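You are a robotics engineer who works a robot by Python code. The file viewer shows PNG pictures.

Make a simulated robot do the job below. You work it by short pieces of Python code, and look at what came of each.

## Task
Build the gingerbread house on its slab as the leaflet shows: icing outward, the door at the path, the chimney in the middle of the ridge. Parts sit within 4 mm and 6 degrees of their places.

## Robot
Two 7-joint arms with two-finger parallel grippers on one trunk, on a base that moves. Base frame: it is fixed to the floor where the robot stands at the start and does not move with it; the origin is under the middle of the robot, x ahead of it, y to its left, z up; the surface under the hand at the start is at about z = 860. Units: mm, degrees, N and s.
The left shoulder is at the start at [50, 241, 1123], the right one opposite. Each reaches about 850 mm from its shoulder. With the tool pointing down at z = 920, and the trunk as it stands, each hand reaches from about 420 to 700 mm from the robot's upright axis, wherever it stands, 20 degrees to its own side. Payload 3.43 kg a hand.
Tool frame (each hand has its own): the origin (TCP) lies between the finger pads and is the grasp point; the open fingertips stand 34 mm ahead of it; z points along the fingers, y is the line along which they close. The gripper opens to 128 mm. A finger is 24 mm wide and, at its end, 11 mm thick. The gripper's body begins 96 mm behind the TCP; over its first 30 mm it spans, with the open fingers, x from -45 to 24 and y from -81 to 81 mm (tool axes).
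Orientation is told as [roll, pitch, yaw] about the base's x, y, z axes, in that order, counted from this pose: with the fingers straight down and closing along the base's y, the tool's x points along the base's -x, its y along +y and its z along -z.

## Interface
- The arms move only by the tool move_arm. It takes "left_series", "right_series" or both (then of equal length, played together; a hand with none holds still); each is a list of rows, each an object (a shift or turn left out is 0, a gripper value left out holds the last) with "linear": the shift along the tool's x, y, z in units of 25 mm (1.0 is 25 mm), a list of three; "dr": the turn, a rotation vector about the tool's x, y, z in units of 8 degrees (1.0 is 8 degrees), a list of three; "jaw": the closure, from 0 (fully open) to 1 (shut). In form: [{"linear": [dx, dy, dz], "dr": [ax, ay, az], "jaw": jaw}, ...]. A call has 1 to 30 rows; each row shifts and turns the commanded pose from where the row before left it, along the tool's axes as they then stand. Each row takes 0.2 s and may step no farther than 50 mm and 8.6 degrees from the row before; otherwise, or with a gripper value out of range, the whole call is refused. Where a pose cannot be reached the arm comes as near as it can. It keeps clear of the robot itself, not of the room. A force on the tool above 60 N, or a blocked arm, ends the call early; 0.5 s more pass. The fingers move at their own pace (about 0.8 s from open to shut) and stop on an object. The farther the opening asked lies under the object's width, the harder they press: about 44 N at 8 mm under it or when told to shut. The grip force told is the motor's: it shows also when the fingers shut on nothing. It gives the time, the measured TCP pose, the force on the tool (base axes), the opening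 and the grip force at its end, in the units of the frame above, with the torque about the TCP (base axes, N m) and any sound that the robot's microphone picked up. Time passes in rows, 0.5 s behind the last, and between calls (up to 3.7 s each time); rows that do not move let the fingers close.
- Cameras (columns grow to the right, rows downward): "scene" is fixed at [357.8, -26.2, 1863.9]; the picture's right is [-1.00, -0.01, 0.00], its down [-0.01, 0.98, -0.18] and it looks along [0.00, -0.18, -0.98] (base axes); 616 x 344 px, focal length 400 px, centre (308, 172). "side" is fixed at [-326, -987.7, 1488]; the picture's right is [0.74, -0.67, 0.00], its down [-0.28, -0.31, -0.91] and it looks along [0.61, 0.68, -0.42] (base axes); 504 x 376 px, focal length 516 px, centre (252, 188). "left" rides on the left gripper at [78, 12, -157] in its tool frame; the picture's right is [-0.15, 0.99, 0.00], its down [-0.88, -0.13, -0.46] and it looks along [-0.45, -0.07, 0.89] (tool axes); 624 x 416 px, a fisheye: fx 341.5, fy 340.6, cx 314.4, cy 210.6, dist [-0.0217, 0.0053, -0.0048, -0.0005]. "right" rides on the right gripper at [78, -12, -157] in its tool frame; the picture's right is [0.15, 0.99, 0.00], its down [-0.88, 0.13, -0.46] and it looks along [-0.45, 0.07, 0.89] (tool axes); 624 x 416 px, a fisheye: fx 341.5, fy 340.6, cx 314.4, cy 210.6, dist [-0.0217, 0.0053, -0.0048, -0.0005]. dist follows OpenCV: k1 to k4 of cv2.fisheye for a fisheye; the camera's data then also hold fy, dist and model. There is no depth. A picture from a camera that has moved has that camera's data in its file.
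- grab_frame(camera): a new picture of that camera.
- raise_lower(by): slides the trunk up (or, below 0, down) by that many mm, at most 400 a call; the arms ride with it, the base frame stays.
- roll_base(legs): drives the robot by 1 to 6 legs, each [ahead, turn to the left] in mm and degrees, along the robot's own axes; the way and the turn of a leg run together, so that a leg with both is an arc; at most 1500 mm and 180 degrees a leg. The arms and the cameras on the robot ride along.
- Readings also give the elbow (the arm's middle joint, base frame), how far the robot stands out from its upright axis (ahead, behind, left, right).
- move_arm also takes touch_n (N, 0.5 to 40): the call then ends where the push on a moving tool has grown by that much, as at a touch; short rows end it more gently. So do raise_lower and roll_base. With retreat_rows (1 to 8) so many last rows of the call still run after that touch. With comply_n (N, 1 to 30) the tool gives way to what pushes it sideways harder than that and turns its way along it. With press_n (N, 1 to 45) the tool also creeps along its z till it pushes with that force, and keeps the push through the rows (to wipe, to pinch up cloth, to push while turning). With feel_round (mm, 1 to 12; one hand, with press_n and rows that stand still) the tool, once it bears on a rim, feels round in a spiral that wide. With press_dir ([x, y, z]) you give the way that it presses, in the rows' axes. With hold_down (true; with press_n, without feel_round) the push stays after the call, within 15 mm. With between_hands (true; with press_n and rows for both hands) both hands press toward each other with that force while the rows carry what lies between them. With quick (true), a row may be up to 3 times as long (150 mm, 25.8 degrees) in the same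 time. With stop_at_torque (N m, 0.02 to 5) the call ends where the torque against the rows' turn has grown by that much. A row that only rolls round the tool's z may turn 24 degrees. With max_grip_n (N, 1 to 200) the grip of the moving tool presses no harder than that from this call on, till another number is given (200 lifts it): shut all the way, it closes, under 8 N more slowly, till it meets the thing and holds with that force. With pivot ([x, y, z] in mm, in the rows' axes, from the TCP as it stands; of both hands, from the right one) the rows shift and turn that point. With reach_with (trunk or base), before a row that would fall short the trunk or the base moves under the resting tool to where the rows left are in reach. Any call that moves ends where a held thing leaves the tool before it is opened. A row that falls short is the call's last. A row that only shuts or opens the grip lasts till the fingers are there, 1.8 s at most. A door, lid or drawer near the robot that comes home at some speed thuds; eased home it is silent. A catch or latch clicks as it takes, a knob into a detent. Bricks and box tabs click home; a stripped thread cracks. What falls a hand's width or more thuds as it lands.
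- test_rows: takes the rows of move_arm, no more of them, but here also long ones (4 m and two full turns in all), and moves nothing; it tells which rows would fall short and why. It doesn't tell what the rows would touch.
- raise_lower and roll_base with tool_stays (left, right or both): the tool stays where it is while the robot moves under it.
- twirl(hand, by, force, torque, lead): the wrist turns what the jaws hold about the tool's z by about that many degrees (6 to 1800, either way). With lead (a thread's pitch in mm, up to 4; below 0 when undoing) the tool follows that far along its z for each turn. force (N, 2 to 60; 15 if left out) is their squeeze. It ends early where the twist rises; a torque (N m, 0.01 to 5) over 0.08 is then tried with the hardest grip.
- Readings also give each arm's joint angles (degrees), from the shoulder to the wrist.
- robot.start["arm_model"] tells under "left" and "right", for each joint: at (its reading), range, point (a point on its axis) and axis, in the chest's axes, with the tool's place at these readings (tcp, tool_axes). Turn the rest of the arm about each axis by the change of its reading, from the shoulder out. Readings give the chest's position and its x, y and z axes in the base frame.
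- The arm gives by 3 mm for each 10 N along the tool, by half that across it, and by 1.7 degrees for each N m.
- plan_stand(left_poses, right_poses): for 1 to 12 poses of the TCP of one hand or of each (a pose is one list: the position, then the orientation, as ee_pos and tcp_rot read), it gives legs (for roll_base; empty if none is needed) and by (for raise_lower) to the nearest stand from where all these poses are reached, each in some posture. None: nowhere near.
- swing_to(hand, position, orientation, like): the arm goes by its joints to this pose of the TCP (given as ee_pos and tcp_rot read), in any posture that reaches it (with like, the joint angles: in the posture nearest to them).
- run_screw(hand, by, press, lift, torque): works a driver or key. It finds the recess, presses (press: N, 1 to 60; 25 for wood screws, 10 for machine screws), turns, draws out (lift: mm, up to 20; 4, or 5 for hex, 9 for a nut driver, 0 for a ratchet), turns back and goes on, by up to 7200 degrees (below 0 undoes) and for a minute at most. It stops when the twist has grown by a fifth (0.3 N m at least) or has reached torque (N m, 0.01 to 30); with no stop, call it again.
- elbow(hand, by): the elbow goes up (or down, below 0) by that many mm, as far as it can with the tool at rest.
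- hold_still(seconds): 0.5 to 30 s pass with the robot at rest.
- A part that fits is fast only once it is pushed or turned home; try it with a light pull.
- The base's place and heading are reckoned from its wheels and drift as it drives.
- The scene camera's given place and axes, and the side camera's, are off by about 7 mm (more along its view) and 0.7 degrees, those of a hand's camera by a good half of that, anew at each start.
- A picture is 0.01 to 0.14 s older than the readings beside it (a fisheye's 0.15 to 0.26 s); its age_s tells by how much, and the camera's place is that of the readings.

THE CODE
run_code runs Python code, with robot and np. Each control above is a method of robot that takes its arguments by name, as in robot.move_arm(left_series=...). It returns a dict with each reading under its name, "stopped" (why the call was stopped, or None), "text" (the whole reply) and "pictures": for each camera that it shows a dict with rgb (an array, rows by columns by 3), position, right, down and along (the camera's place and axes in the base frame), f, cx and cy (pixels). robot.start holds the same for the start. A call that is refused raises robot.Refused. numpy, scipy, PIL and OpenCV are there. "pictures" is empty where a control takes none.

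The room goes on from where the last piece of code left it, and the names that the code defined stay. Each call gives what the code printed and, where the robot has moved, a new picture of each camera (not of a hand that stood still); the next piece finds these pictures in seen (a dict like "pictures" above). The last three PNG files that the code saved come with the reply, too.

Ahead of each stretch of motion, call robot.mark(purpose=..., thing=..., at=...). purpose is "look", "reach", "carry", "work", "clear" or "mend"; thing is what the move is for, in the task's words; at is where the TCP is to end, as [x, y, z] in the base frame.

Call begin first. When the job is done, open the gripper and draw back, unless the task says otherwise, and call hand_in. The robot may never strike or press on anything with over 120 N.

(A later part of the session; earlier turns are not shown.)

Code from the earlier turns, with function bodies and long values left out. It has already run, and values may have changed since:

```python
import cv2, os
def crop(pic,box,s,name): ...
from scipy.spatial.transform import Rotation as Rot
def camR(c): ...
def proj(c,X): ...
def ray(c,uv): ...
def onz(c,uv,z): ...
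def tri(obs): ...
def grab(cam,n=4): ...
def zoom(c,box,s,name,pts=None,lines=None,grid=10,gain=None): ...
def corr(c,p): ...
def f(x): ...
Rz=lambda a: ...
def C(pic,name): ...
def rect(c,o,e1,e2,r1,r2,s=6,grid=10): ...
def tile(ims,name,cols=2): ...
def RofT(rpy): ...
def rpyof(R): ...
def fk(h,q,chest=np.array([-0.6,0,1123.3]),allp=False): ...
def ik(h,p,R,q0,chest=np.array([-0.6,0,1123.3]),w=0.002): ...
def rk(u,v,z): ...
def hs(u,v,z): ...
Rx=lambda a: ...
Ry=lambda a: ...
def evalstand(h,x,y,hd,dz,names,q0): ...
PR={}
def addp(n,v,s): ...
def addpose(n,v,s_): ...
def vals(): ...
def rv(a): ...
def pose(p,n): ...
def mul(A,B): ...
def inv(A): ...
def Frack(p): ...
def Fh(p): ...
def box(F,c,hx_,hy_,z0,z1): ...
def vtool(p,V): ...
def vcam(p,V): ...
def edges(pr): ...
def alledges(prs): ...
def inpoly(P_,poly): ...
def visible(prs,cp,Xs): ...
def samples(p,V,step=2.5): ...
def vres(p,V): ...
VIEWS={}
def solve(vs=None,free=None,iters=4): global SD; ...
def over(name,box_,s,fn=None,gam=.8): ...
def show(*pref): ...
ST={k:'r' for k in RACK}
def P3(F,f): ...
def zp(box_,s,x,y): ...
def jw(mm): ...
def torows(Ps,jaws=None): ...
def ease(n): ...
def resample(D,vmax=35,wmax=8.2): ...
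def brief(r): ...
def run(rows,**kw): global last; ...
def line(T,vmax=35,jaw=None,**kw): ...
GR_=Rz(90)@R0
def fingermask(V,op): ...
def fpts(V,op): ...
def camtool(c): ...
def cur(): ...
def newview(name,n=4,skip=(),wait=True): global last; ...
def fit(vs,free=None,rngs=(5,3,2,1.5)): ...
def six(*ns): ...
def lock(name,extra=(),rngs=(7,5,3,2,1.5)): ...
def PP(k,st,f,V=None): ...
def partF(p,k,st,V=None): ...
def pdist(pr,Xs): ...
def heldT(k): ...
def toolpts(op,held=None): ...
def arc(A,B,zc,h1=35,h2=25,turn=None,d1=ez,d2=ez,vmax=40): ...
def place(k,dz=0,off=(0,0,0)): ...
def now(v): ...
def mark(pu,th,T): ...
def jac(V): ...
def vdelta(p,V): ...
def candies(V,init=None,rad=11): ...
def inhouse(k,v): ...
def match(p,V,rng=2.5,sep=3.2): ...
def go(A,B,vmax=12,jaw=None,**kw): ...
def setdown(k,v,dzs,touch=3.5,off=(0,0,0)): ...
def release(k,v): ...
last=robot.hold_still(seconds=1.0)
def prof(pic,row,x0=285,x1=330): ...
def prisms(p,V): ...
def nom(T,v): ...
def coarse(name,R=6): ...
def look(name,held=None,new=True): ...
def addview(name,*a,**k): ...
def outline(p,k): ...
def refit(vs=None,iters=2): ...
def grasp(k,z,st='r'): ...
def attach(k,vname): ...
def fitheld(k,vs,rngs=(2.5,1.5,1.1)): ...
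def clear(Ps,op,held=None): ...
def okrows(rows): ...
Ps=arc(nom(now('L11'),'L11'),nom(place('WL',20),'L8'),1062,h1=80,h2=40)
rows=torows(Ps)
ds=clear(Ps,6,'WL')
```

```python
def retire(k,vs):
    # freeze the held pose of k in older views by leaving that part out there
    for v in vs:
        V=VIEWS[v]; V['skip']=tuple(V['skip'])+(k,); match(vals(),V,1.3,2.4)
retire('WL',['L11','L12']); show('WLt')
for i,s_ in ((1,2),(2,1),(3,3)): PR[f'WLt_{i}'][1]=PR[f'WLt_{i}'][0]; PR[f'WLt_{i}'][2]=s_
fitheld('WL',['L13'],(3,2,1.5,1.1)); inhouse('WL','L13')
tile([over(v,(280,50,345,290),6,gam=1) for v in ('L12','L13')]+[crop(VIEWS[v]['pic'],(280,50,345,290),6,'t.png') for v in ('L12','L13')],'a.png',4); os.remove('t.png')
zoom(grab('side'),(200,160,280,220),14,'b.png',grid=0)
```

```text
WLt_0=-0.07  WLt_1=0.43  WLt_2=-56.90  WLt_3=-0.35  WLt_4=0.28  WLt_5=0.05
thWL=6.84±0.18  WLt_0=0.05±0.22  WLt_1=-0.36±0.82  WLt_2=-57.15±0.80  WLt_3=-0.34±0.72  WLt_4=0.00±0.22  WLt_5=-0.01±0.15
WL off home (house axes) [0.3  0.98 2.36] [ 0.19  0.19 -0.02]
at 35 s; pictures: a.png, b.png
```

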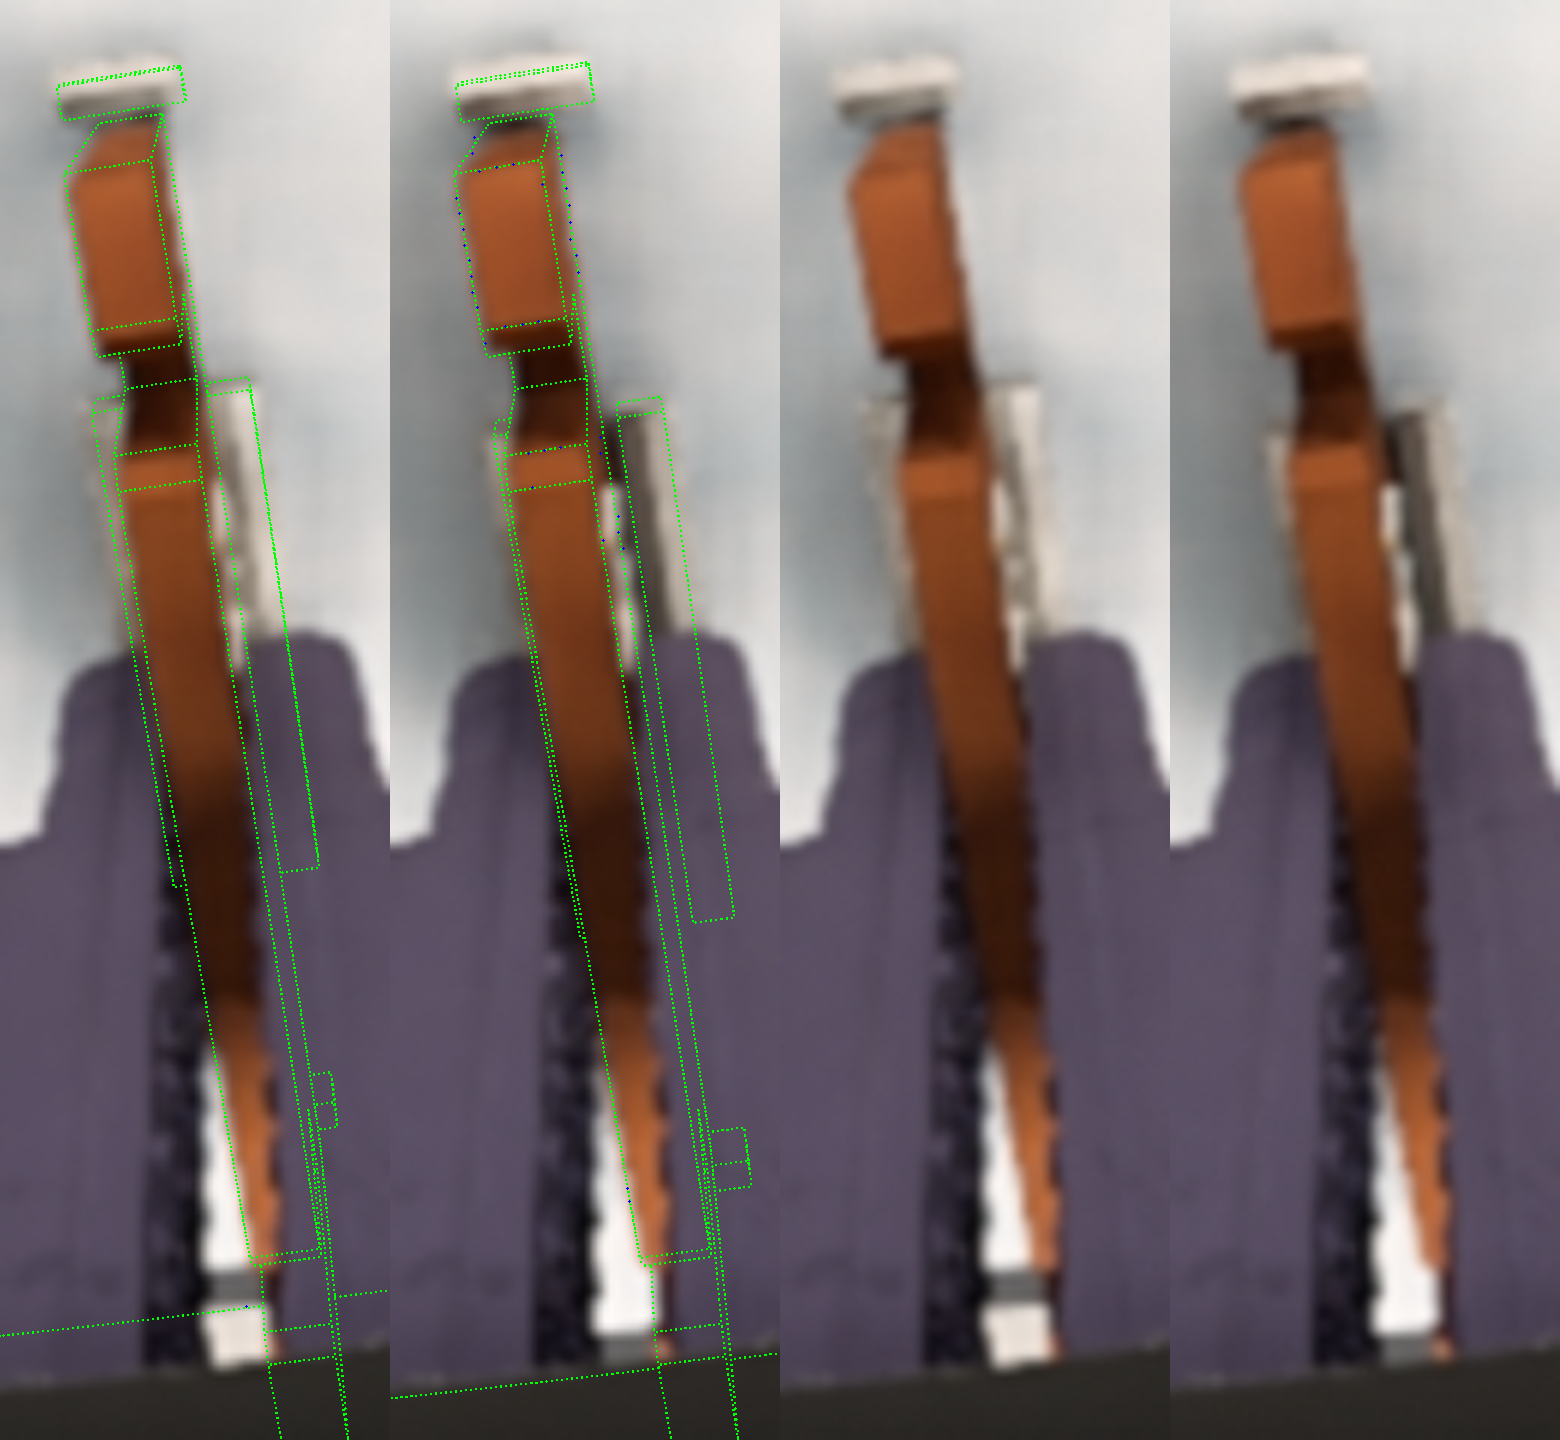

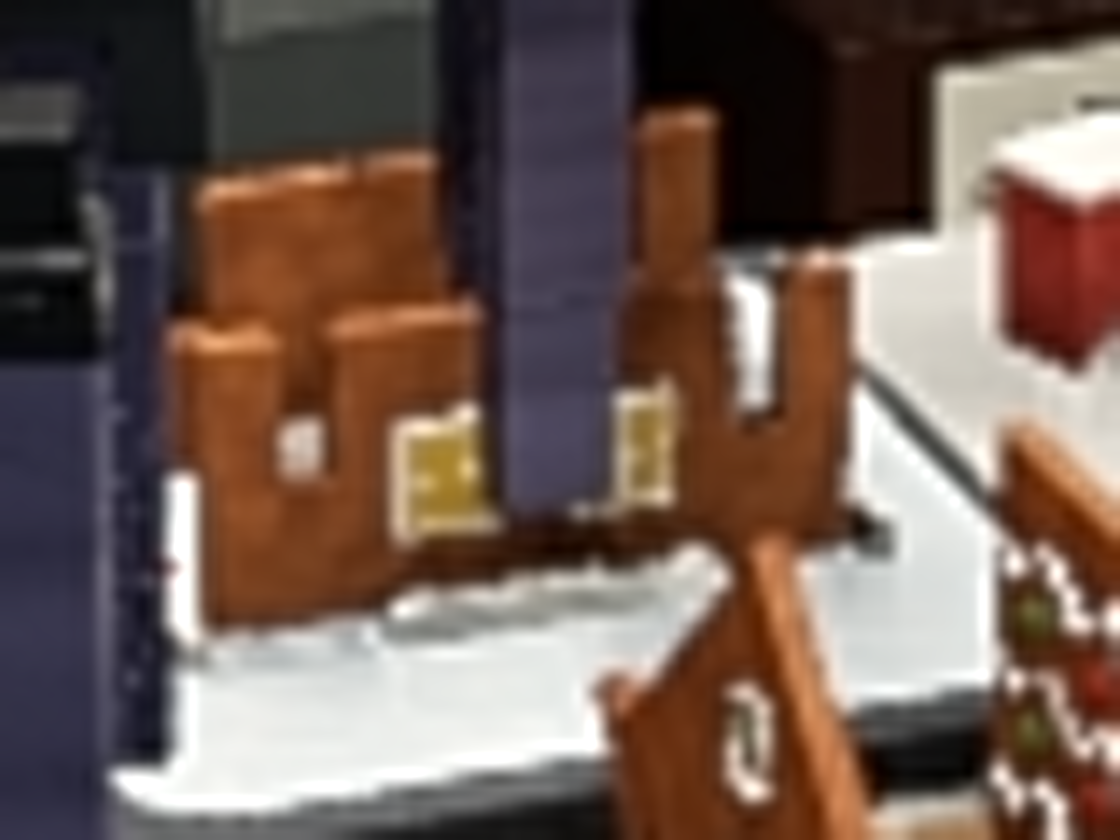

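```python
A=now('L13'); RHh=Fh(vals())[1]
Ps=[A]+[(A[0]+RHh@np.array(d),A[1]) for d in [(1.0,-.8,0),(1.1,-.8,-1.2),(1.1,-.8,-2.4),(1.1,-.8,-3.5),(1.1,-.8,-4.6),(1.1,-.8,-5.7)]]
run(torows(Ps),touch_n=3)
look('L14','WL'); fitheld('WL',['L14'],(2,1.5,1.1)); inhouse('WL','L14'); over('L14',(140,40,360,300),5,'a.png')
```

```text
t 36.7 pos [470.0, -32.9, 936.9] rot [-0.3, -0.5, 160.6] F [1.1, 0.4, 0.2] T [-0.01, 0.01, -0.04] open 6.4 grip 5.6 
  q [126.8, 57.1, -124.2, 118.4, -73.7, 79.7, 72.7] chest [0.4, 0.4, 1122.6] base [0.8, -1.2, -38.4] stopped: stopped in row 4 (left hand): the force on the tool changed by as much as was asked; the commanded pose now lies on the row's line, as far along as the tool got
  > left joints allow a turn about the tool's z of: [240.0, -100.0]
  > stopped in row 4 (left hand): the force on the tool changed by as much as was asked; the commanded pose now lies on the row's line, as far along as the tool got
L14 tool [473.34 -32.69 937.8 ] [ -0.24  -0.41 160.59] read [470.0, -32.9, 936.9] [-0.2, -0.5, 160.6] F [0.97, -0.09, 0.25]
{'L14': (730, 0.13)}
L14_0=-1.94±0.07  L14_1=-1.11±0.10  L14_2=-0.41±0.13  L14_3=0.21±0.07  L14_4=0.01±0.06  L14_5=-0.07±0.02
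WL off home (house axes) [0.42 0.93 1.73] [ 0.23  0.29 -0.01]
held edge residual 0.3387499999725776 40
thWL=7.29±0.18  WLt_0=0.14±0.22  WLt_1=-0.00±0.66  WLt_2=-56.72±0.84  WLt_3=0.22±0.60  WLt_4=-0.28±0.22  WLt_5=-0.03±0.15
WL off home (house axes) [0.07 1.02 2.16] [ 0.52  0.85 -0.03]
at 37 s; pictures: scene, side, a.png
```

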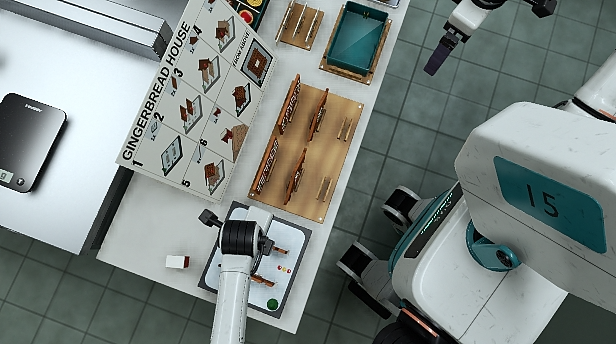

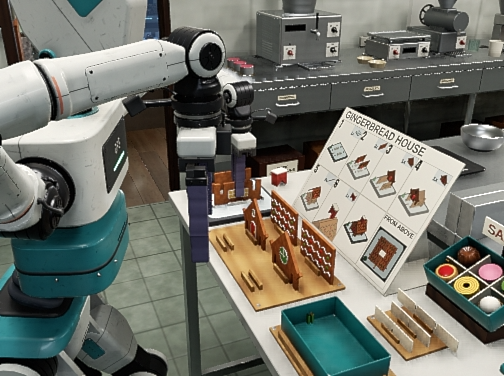

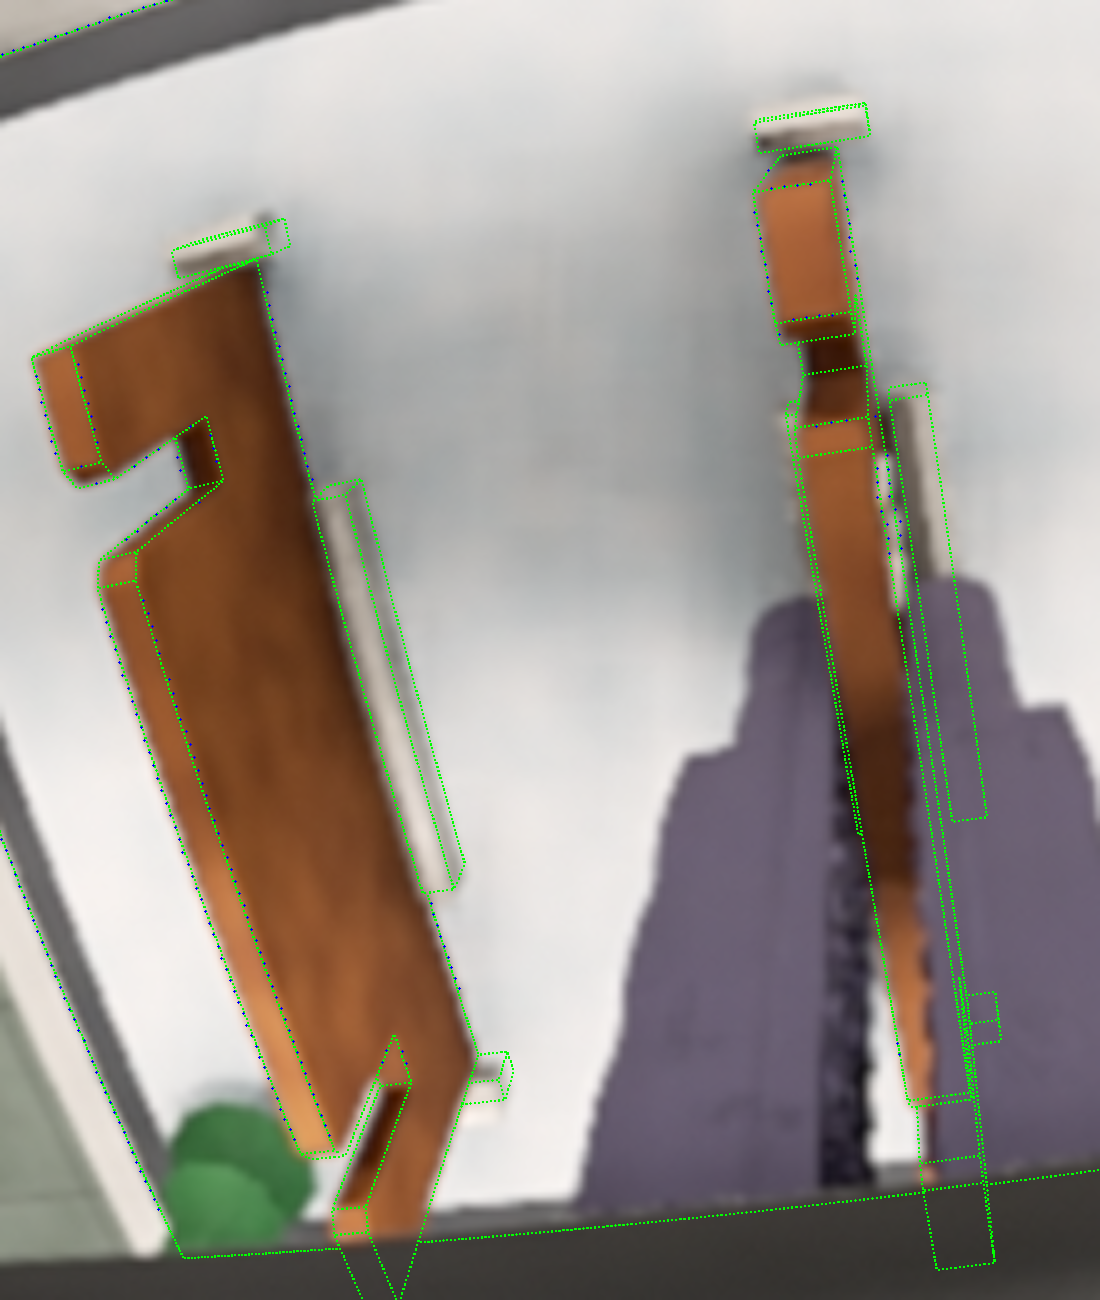

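```python
A=now('L14')
Ps=[A]+[(A[0]+RHh@np.array(d),A[1]) for d in [(.7,-.5,.8),(1.4,-1.0,.8)]]
run(torows(Ps))
retire('WL',['L13']); look('L15','WL'); print(RHh.T@(now('L15')[0]-now('L14')[0]),RHh.T@(now('L14')[0]-now('L13')[0]))
tile([crop(VIEWS[v]['pic'],(280,50,340,170),6,'t.png') for v in ('L8','L13','L14','L15')],'a.png',4); os.remove('t.png')
```

```text
t 37.7 pos [471.2, -34.6, 938.2] rot [-0.2, -0.5, 160.6] F [-0.2, -0.3, -0.6] T [-0.04, 0.01, -0.03] open 6.4 grip 6.1 
  q [126.8, 56.9, -124.1, 118.0, -73.5, 79.8, 72.5] chest [0.4, 0.3, 1122.6] base [0.8, -1.2, -38.4] stopped: None
  > left joints allow a turn about the tool's z of: [240.0, -100.0]
L15 tool [473.5  -34.71 938.23] [ -0.31  -0.34 160.54] read [471.1, -34.6, 938.2] [-0.2, -0.4, 160.6] F [0.1, -0.28, -0.29]
{'L15': (741, 0.13)}
L15_0=-1.05±0.07  L15_1=-0.04±0.10  L15_2=0.02±0.13  L15_3=0.14±0.07  L15_4=0.08±0.06  L15_5=-0.02±0.02
WL off home (house axes) [1.39 0.47 3.02] [ 0.51  0.84 -0.02]
held edge residual 0.20192307690830452 39
[ 1.3  -0.54  0.86] [ 0.22 -0.09 -0.63]
at 38 s; pictures: scene, side, a.png
```

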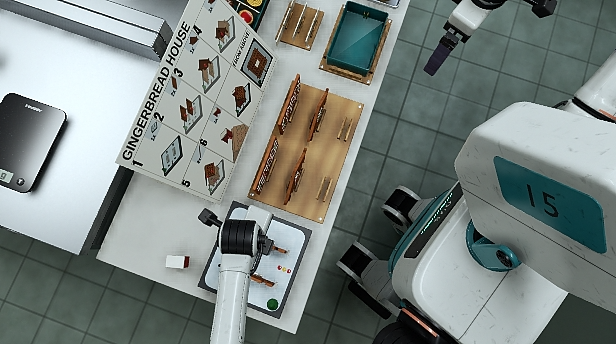

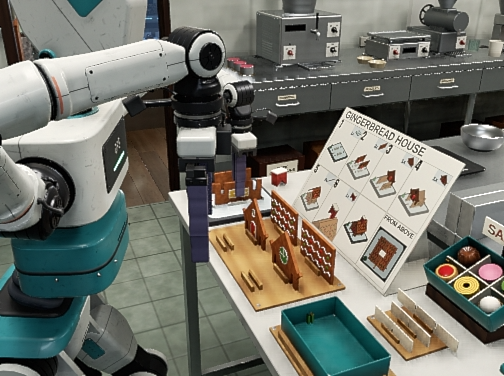

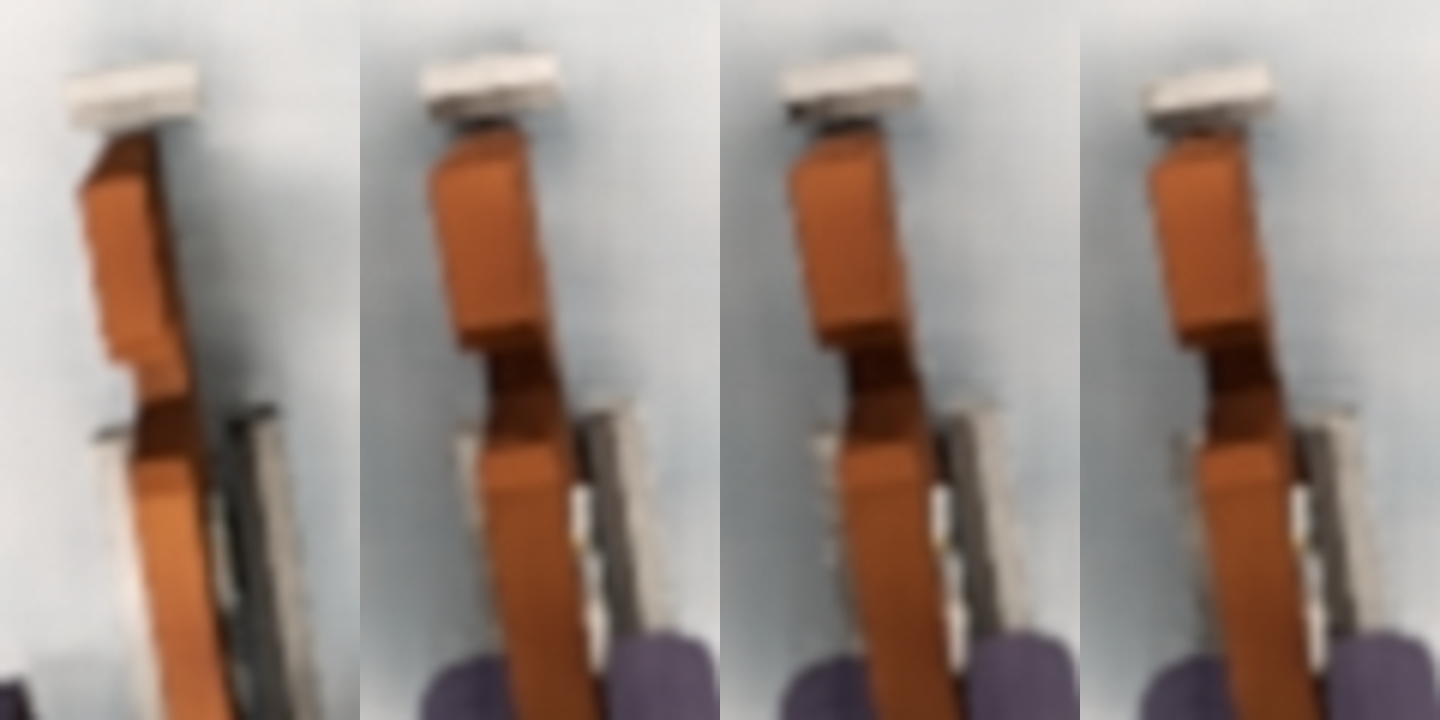

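```python
A=now('L15')
Ps=[A]+[(A[0]+RHh@np.array([0,-.2,-d]),A[1]) for d in (1.3,2.6,3.7,4.8,5.9,7)]
run(torows(Ps),touch_n=3)
retire('WL',['L14','L15']); look('L16','WL'); print(RHh.T@(now('L16')[0]-now('L15')[0]))
tile([crop(VIEWS[v]['pic'],(280,50,340,170),6,'t.png') for v in ('L8','L12','L15','L16')],'a.png',4); os.remove('t.png')
```

```text
t 39.8 pos [470.7, -36.2, 933.3] rot [-0.2, -0.4, 160.6] F [0.0, 0.1, 0.6] T [-0.03, -0.03, -0.02] open 6.4 grip 5.9 
  q [126.3, 56.7, -124.2, 118.2, -74.0, 79.3, 72.9] chest [0.4, 0.4, 1122.6] base [0.8, -1.2, -38.4] stopped: stopped in row 5 (left hand): the force on the tool changed by as much as was asked; the commanded pose now lies on the row's line, as far along as the tool got
  > left joints allow a turn about the tool's z of: [240.0, -100.0]
  > stopped in row 5 (left hand): the force on the tool changed by as much as was asked; the commanded pose now lies on the row's line, as far along as the tool got
L16 tool [473.14 -35.69 935.28] [ -0.27  -0.39 160.54] read [470.7, -36.2, 933.3] [-0.2, -0.4, 160.6] F [-0.31, 0.52, -0.03]
{'L16': (736, 0.13)}
L16_0=-1.30±0.07  L16_1=-0.16±0.10  L16_2=-0.50±0.12  L16_3=0.15±0.07  L16_4=-0.03±0.06  L16_5=-0.02±0.02
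WL off home (house axes) [ 1.25 -0.77 -0.43] [ 0.5   0.78 -0.01]
held edge residual 0.4445312499726864 32
[-0.19 -1.24 -3.45]
at 40 s; pictures: scene, left, side, a.png
```

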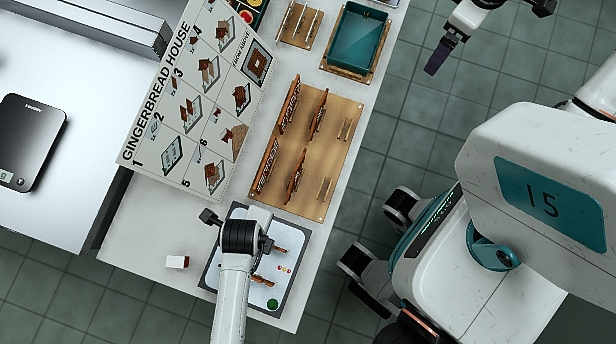

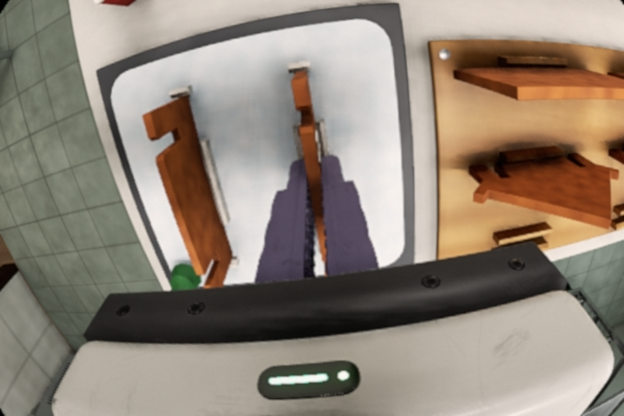

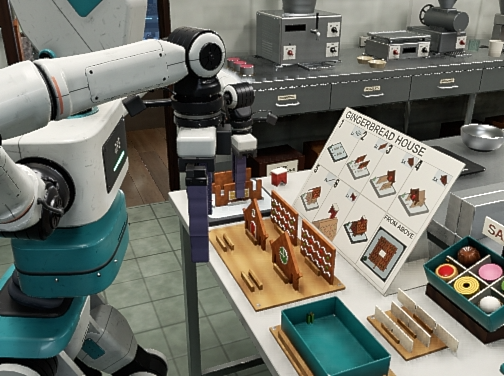

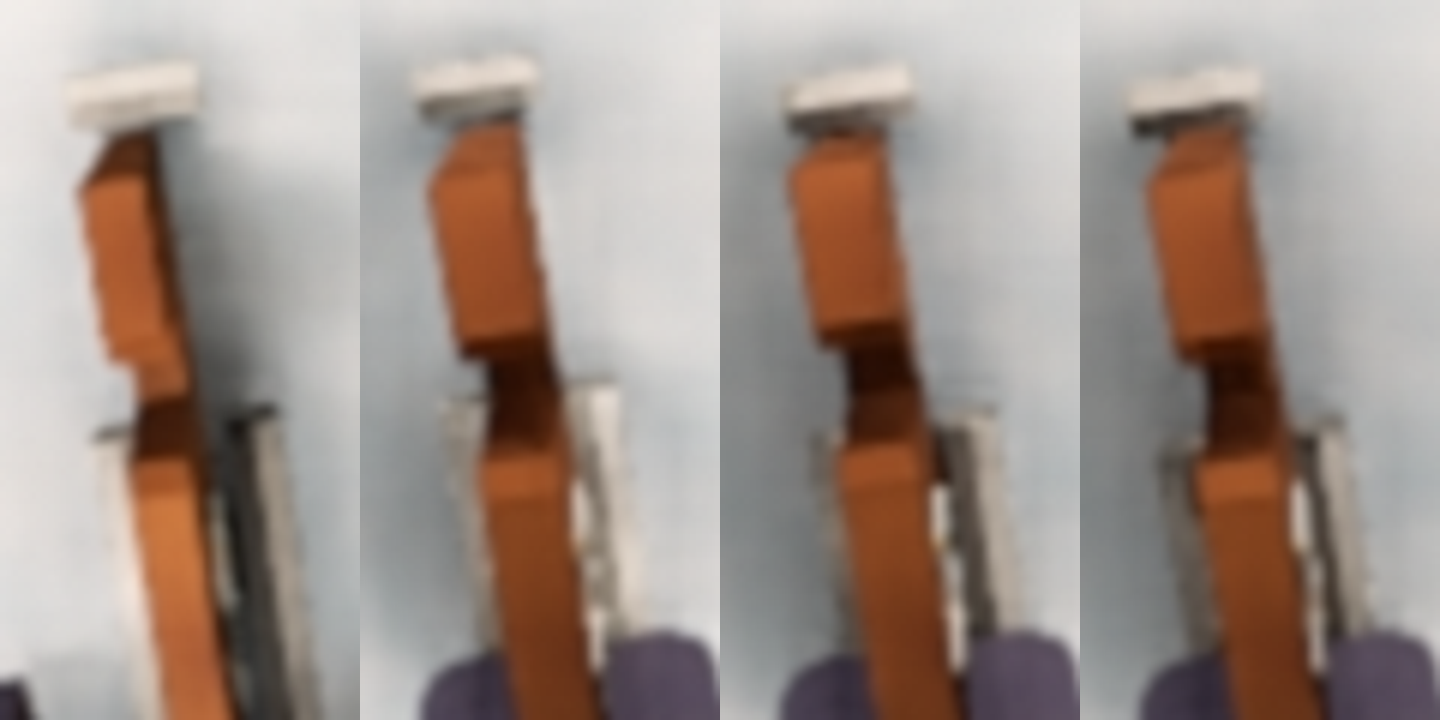

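```python
retire('WL',['L16'])
mark('clear','side wall',place('WL',50))
run([dict(jaw=jw(36))]); release('WL','L16')
PR['WLh_2']=[0.,0.,.1]; PR['WLh_3']=[0.,0.,.05]; PR['WLh_4']=[0.,0.,1]; PR['thWL']=[6.65,6.65,.3]
V=look('L17')
for rng in (2,1.3): match(vals(),V,rng,2.4); solve(['L17'],six('WLh')+['thWL'],2)
inhouse('WL','L17'); inhouse('WR','L17'); show('thWL')
over('L17',(130,40,360,300),5,'a.png')
```

```text
t 40.8 pos [470.6, -36.2, 933.3] rot [-0.2, -0.4, 160.6] F [-0.4, -0.3, -0.5] T [-0.01, 0.01, 0.02] open 36.3 grip 0.0 
  q [126.3, 56.7, -124.2, 118.2, -74.0, 79.3, 72.9] chest [0.4, 0.4, 1122.6] base [0.8, -1.2, -38.4] stopped: None
  > left_mean force: [-0.12, 0.04, 0.07]
  > right_mean force: [-0.03, -0.08, -0.1]
  > left joints allow a turn about the tool's z of: [240.0, -100.0]
L17 tool [473.15 -35.7  935.28] [ -0.27  -0.38 160.55] read [470.7, -36.2, 933.3] [-0.2, -0.4, 160.6] F [0.25, 0.18, 0.22]
{'L17': (743, 0.24)}
L17_0=-1.22±0.05  L17_1=-0.23±0.06  L17_2=-0.45±0.12  L17_3=0.19±0.06  L17_4=0.01±0.06  L17_5=-0.04±0.02
WL off home (house axes) [ 1.06 -0.8   0.  ] [-0.04  0.    0.04]
WR off home (house axes) [ 0.64 -0.41  0.01] [0.19 0.01 0.12]
thWL=7.06±0.14
at 41 s; pictures: scene, left, side, a.png
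```

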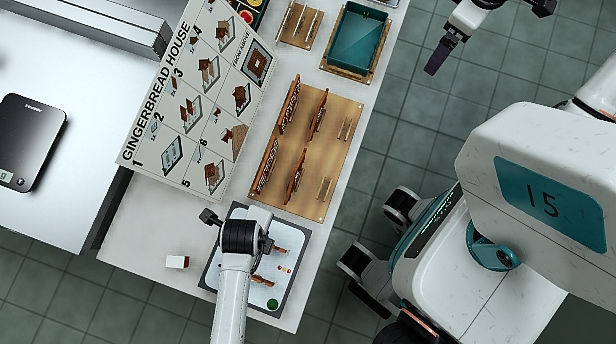

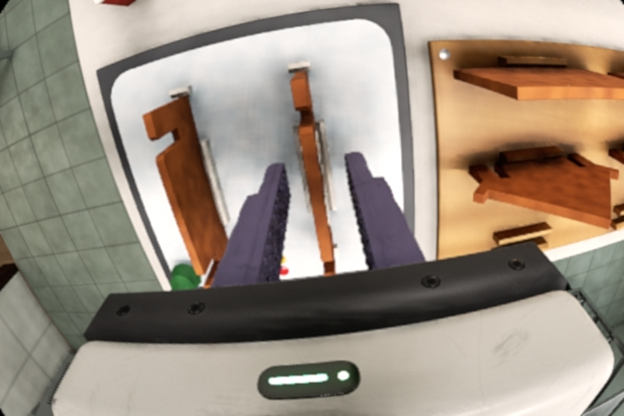

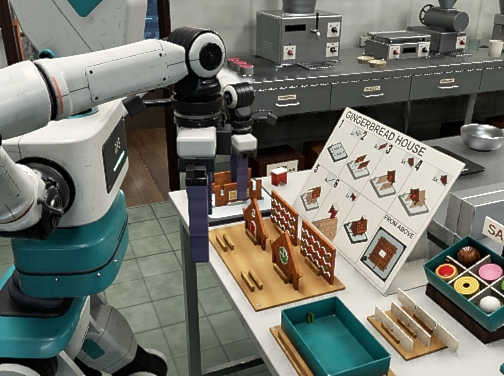

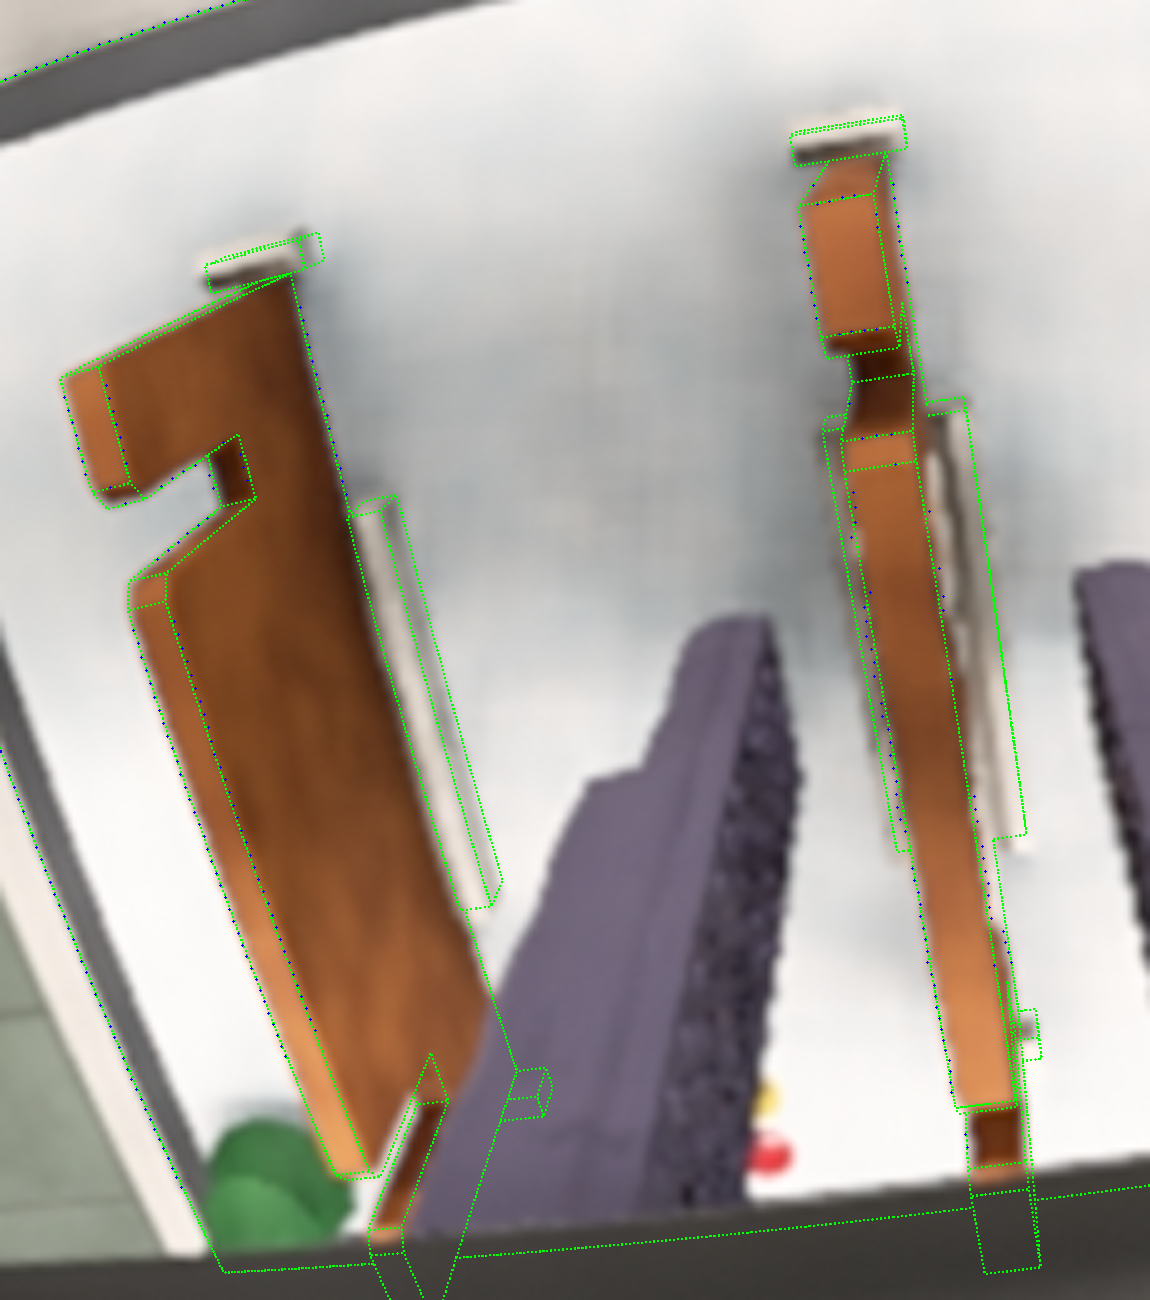

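```python
def fetch(k,z,v0,zc,h1,name,thing,ref='L10',hover=42,turn=None):
    Ps=arc(nom(now(v0),v0),nom(grasp(k,z+hover),ref),zc,h1=h1,h2=15,turn=turn); ds=clear(Ps,last['left_opening']); rows=torows(Ps)
    if okrows(rows) and ds.min()>8:
        mark('reach',thing,grasp(k,z)); run(rows); look(name); over(name,(0,0,624,300),2.5,'a.png')
fetch('GR',98,'L17',1060,55,'L18','back gable',ref='L3')
```

```text
WL:13 WL:13 WL:13 WL:41 WL:66 RL:77 GL:71 GL:53 GL:48 GL:50 GL:53 GL:69 GR:68 GR:49 GR:37 GR:18 GR:13
16 every row is in reach
t 45.0 pos [341.0, -346.9, 1006.5] rot [-0.1, -0.3, 71.5] F [-1.1, -0.3, -0.5] T [-0.04, -0.03, 0.01] open 36.3 grip 0.1 
  q [112.5, -4.0, -101.1, 62.6, -64.6, 89.9, -6.0] chest [0.3, 0.1, 1122.9] base [0.8, -1.2, -38.4] stopped: None
  > left joints allow a turn about the tool's z of: [170.0, -190.0]
L18 tool [ 341.79 -347.64 1007.25] [-0.14 -0.09 71.56] read [341.3, -346.7, 1006.6] [-0.1, -0.2, 71.6] F [0.04, -0.14, 0.28]
{'L18': (300, 0.13)}
L18_0=0.88±0.29  L18_1=0.00±0.47  L18_2=-0.94±0.38  L18_3=0.18±0.23  L18_4=0.04±0.15  L18_5=-0.01±0.08
at 45 s; pictures: scene, left, side, a.png
```

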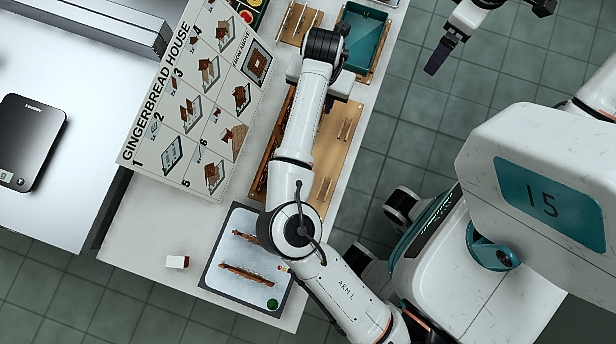

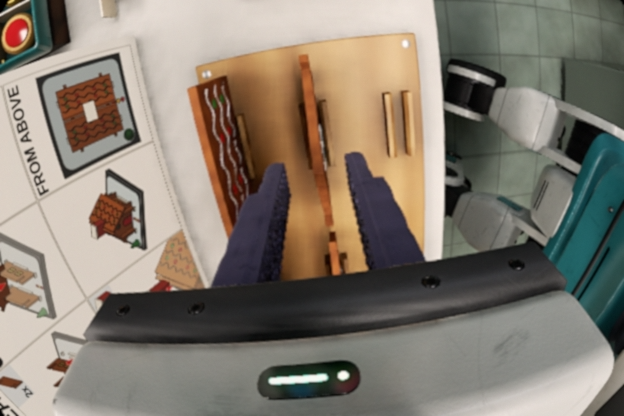

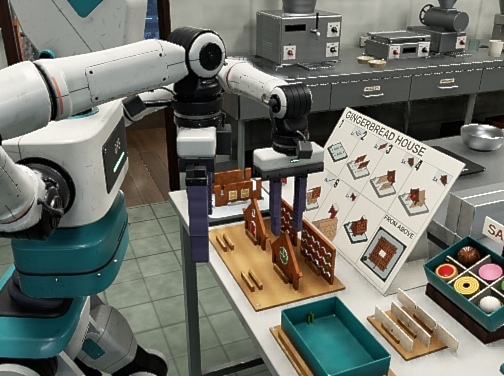

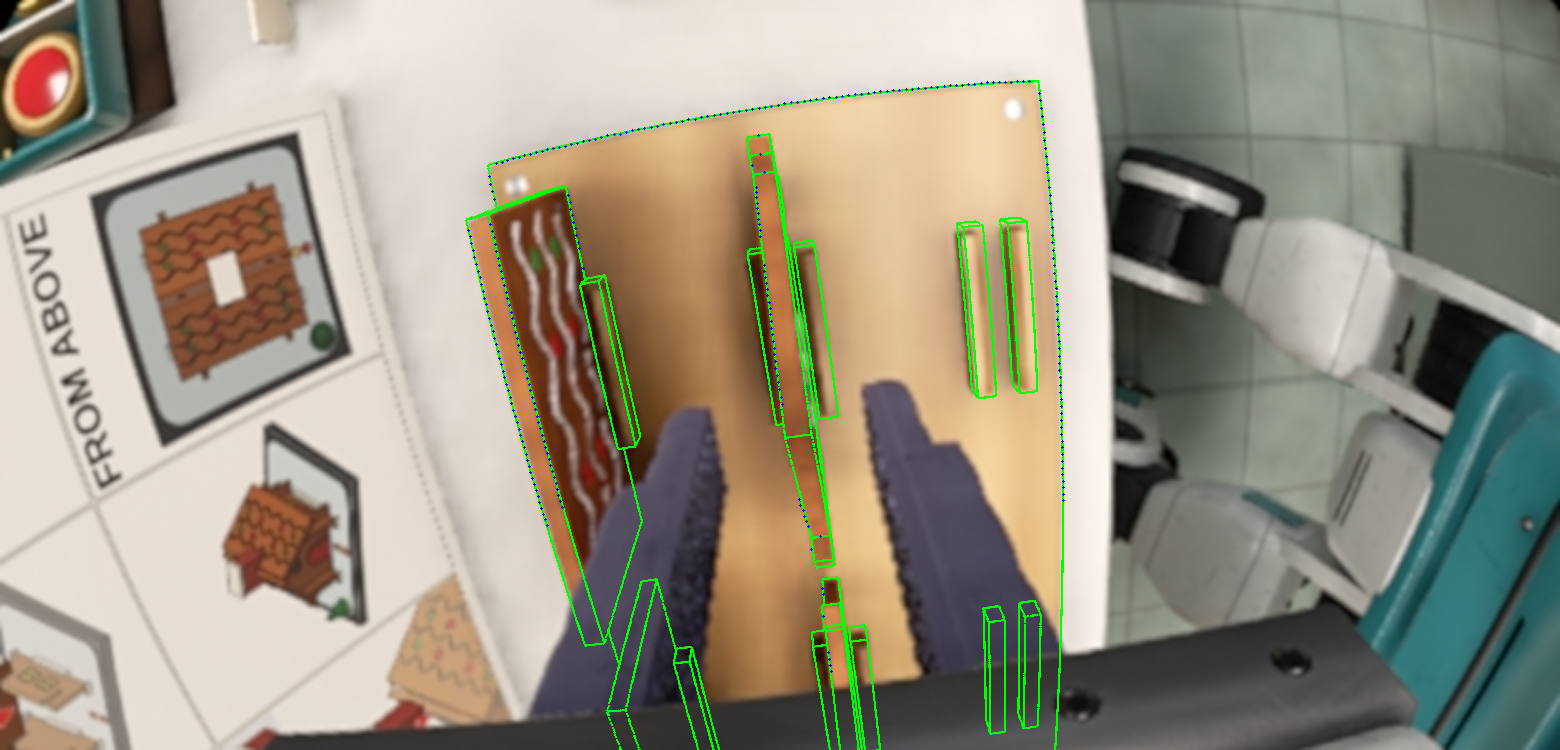

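```python
def grasp(k,z,st='r'):
    p=vals(); F=partF(p,k,st); R=Frack(p)[1]
    return F[0]+F[1]@[0,0,z-20]+R@[-.1,0,20],R@GR_
def pick(k,z,v0,n1,n2):
    go(now(v0),grasp(k,z),22,jaw=jw(20)); look(n1)
    G=mul((np.zeros(3),GR_),mul(inv(now(n1)),partF(vals(),k,'r'))); print(G[0],Rot.from_matrix(G[1]).as_rotvec(degrees=True))
    if abs(G[0][0])>1.5: return
    run([dict(jaw=jw(5.3))],max_grip_n=6); attach(k,n1)
    look(n2); print(last['left_opening'],last['left_gripper_force']); fitheld(k,[n2])
    tile([over(v,(265,40,365,280),5,gam=1) for v in (n1,n2)],'a.png',2)
pick('GR',98,'L18','L19','L20')
crop(VIEWS['L18']['pic'],(30,50,160,255),7,'b.png')
```

```text
t 46.3 pos [338.4, -346.7, 967.4] rot [-0.2, 0.1, 71.7] F [-0.7, -0.3, 0.2] T [0.01, -0.01, -0.02] open 27.4 grip 0.0 
  q [109.1, -3.3, -103.0, 66.1, -67.0, 85.3, -3.9] chest [0.3, 0.2, 1122.9] base [0.8, -1.2, -38.4] stopped: None
  > left joints allow a turn about the tool's z of: [170.0, -190.0]
L19 tool [ 339.69 -348.91  966.53] [-0.23  0.16 71.67] read [338.5, -346.7, 967.3] [-0.2, 0.1, 71.7] F [-0.5, 0.19, -0.4]
{'L19': (367, 0.14)}
L19_0=0.34±0.15  L19_1=0.64±0.27  L19_2=0.39±0.30  L19_3=0.11±0.20  L19_4=-0.09±0.12  L19_5=-0.10±0.07
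[  0.33   0.88 -99.44] [ 0.04  0.25 -0.01]
t 47.9 pos [338.4, -346.7, 967.3] rot [-0.2, 0.1, 71.7] F [0.0, 0.2, 0.4] T [-0.02, 0.03, -0.03] open 6.0 grip 20.2 
  q [109.1, -3.3, -103.0, 66.1, -67.0, 85.3, -3.9] chest [0.3, 0.1, 1122.9] base [0.8, -1.2, -38.4] stopped: None
  > left_mean force: [0.08, 0.12, 0.21]
  > right_mean force: [0.21, -0.13, -0.03]
  > left joints allow a turn about the tool's z of: [170.0, -190.0]
L20 tool [ 339.65 -348.93  966.54] [-0.25  0.16 71.64] read [338.4, -346.7, 967.3] [-0.2, 0.1, 71.7] F [-0.21, 0.16, 0.01]
{'L20': (333, 0.13)}
L20_0=0.48±0.43  L20_1=0.90±0.55  L20_2=0.26±0.50  L20_3=-0.04±0.28  L20_4=0.05±0.23  L20_5=-0.12±0.13
4.9 44.3
thGR=5.24±0.23  GRt_0=0.14±0.68  GRt_1=0.88±0.26  GRt_2=-99.45±0.30  GRt_3=0.04±0.27  GRt_4=-0.02±0.44  GRt_5=0.15±0.40
at 48 s; pictures: scene, left, side, a.png, b.png
```

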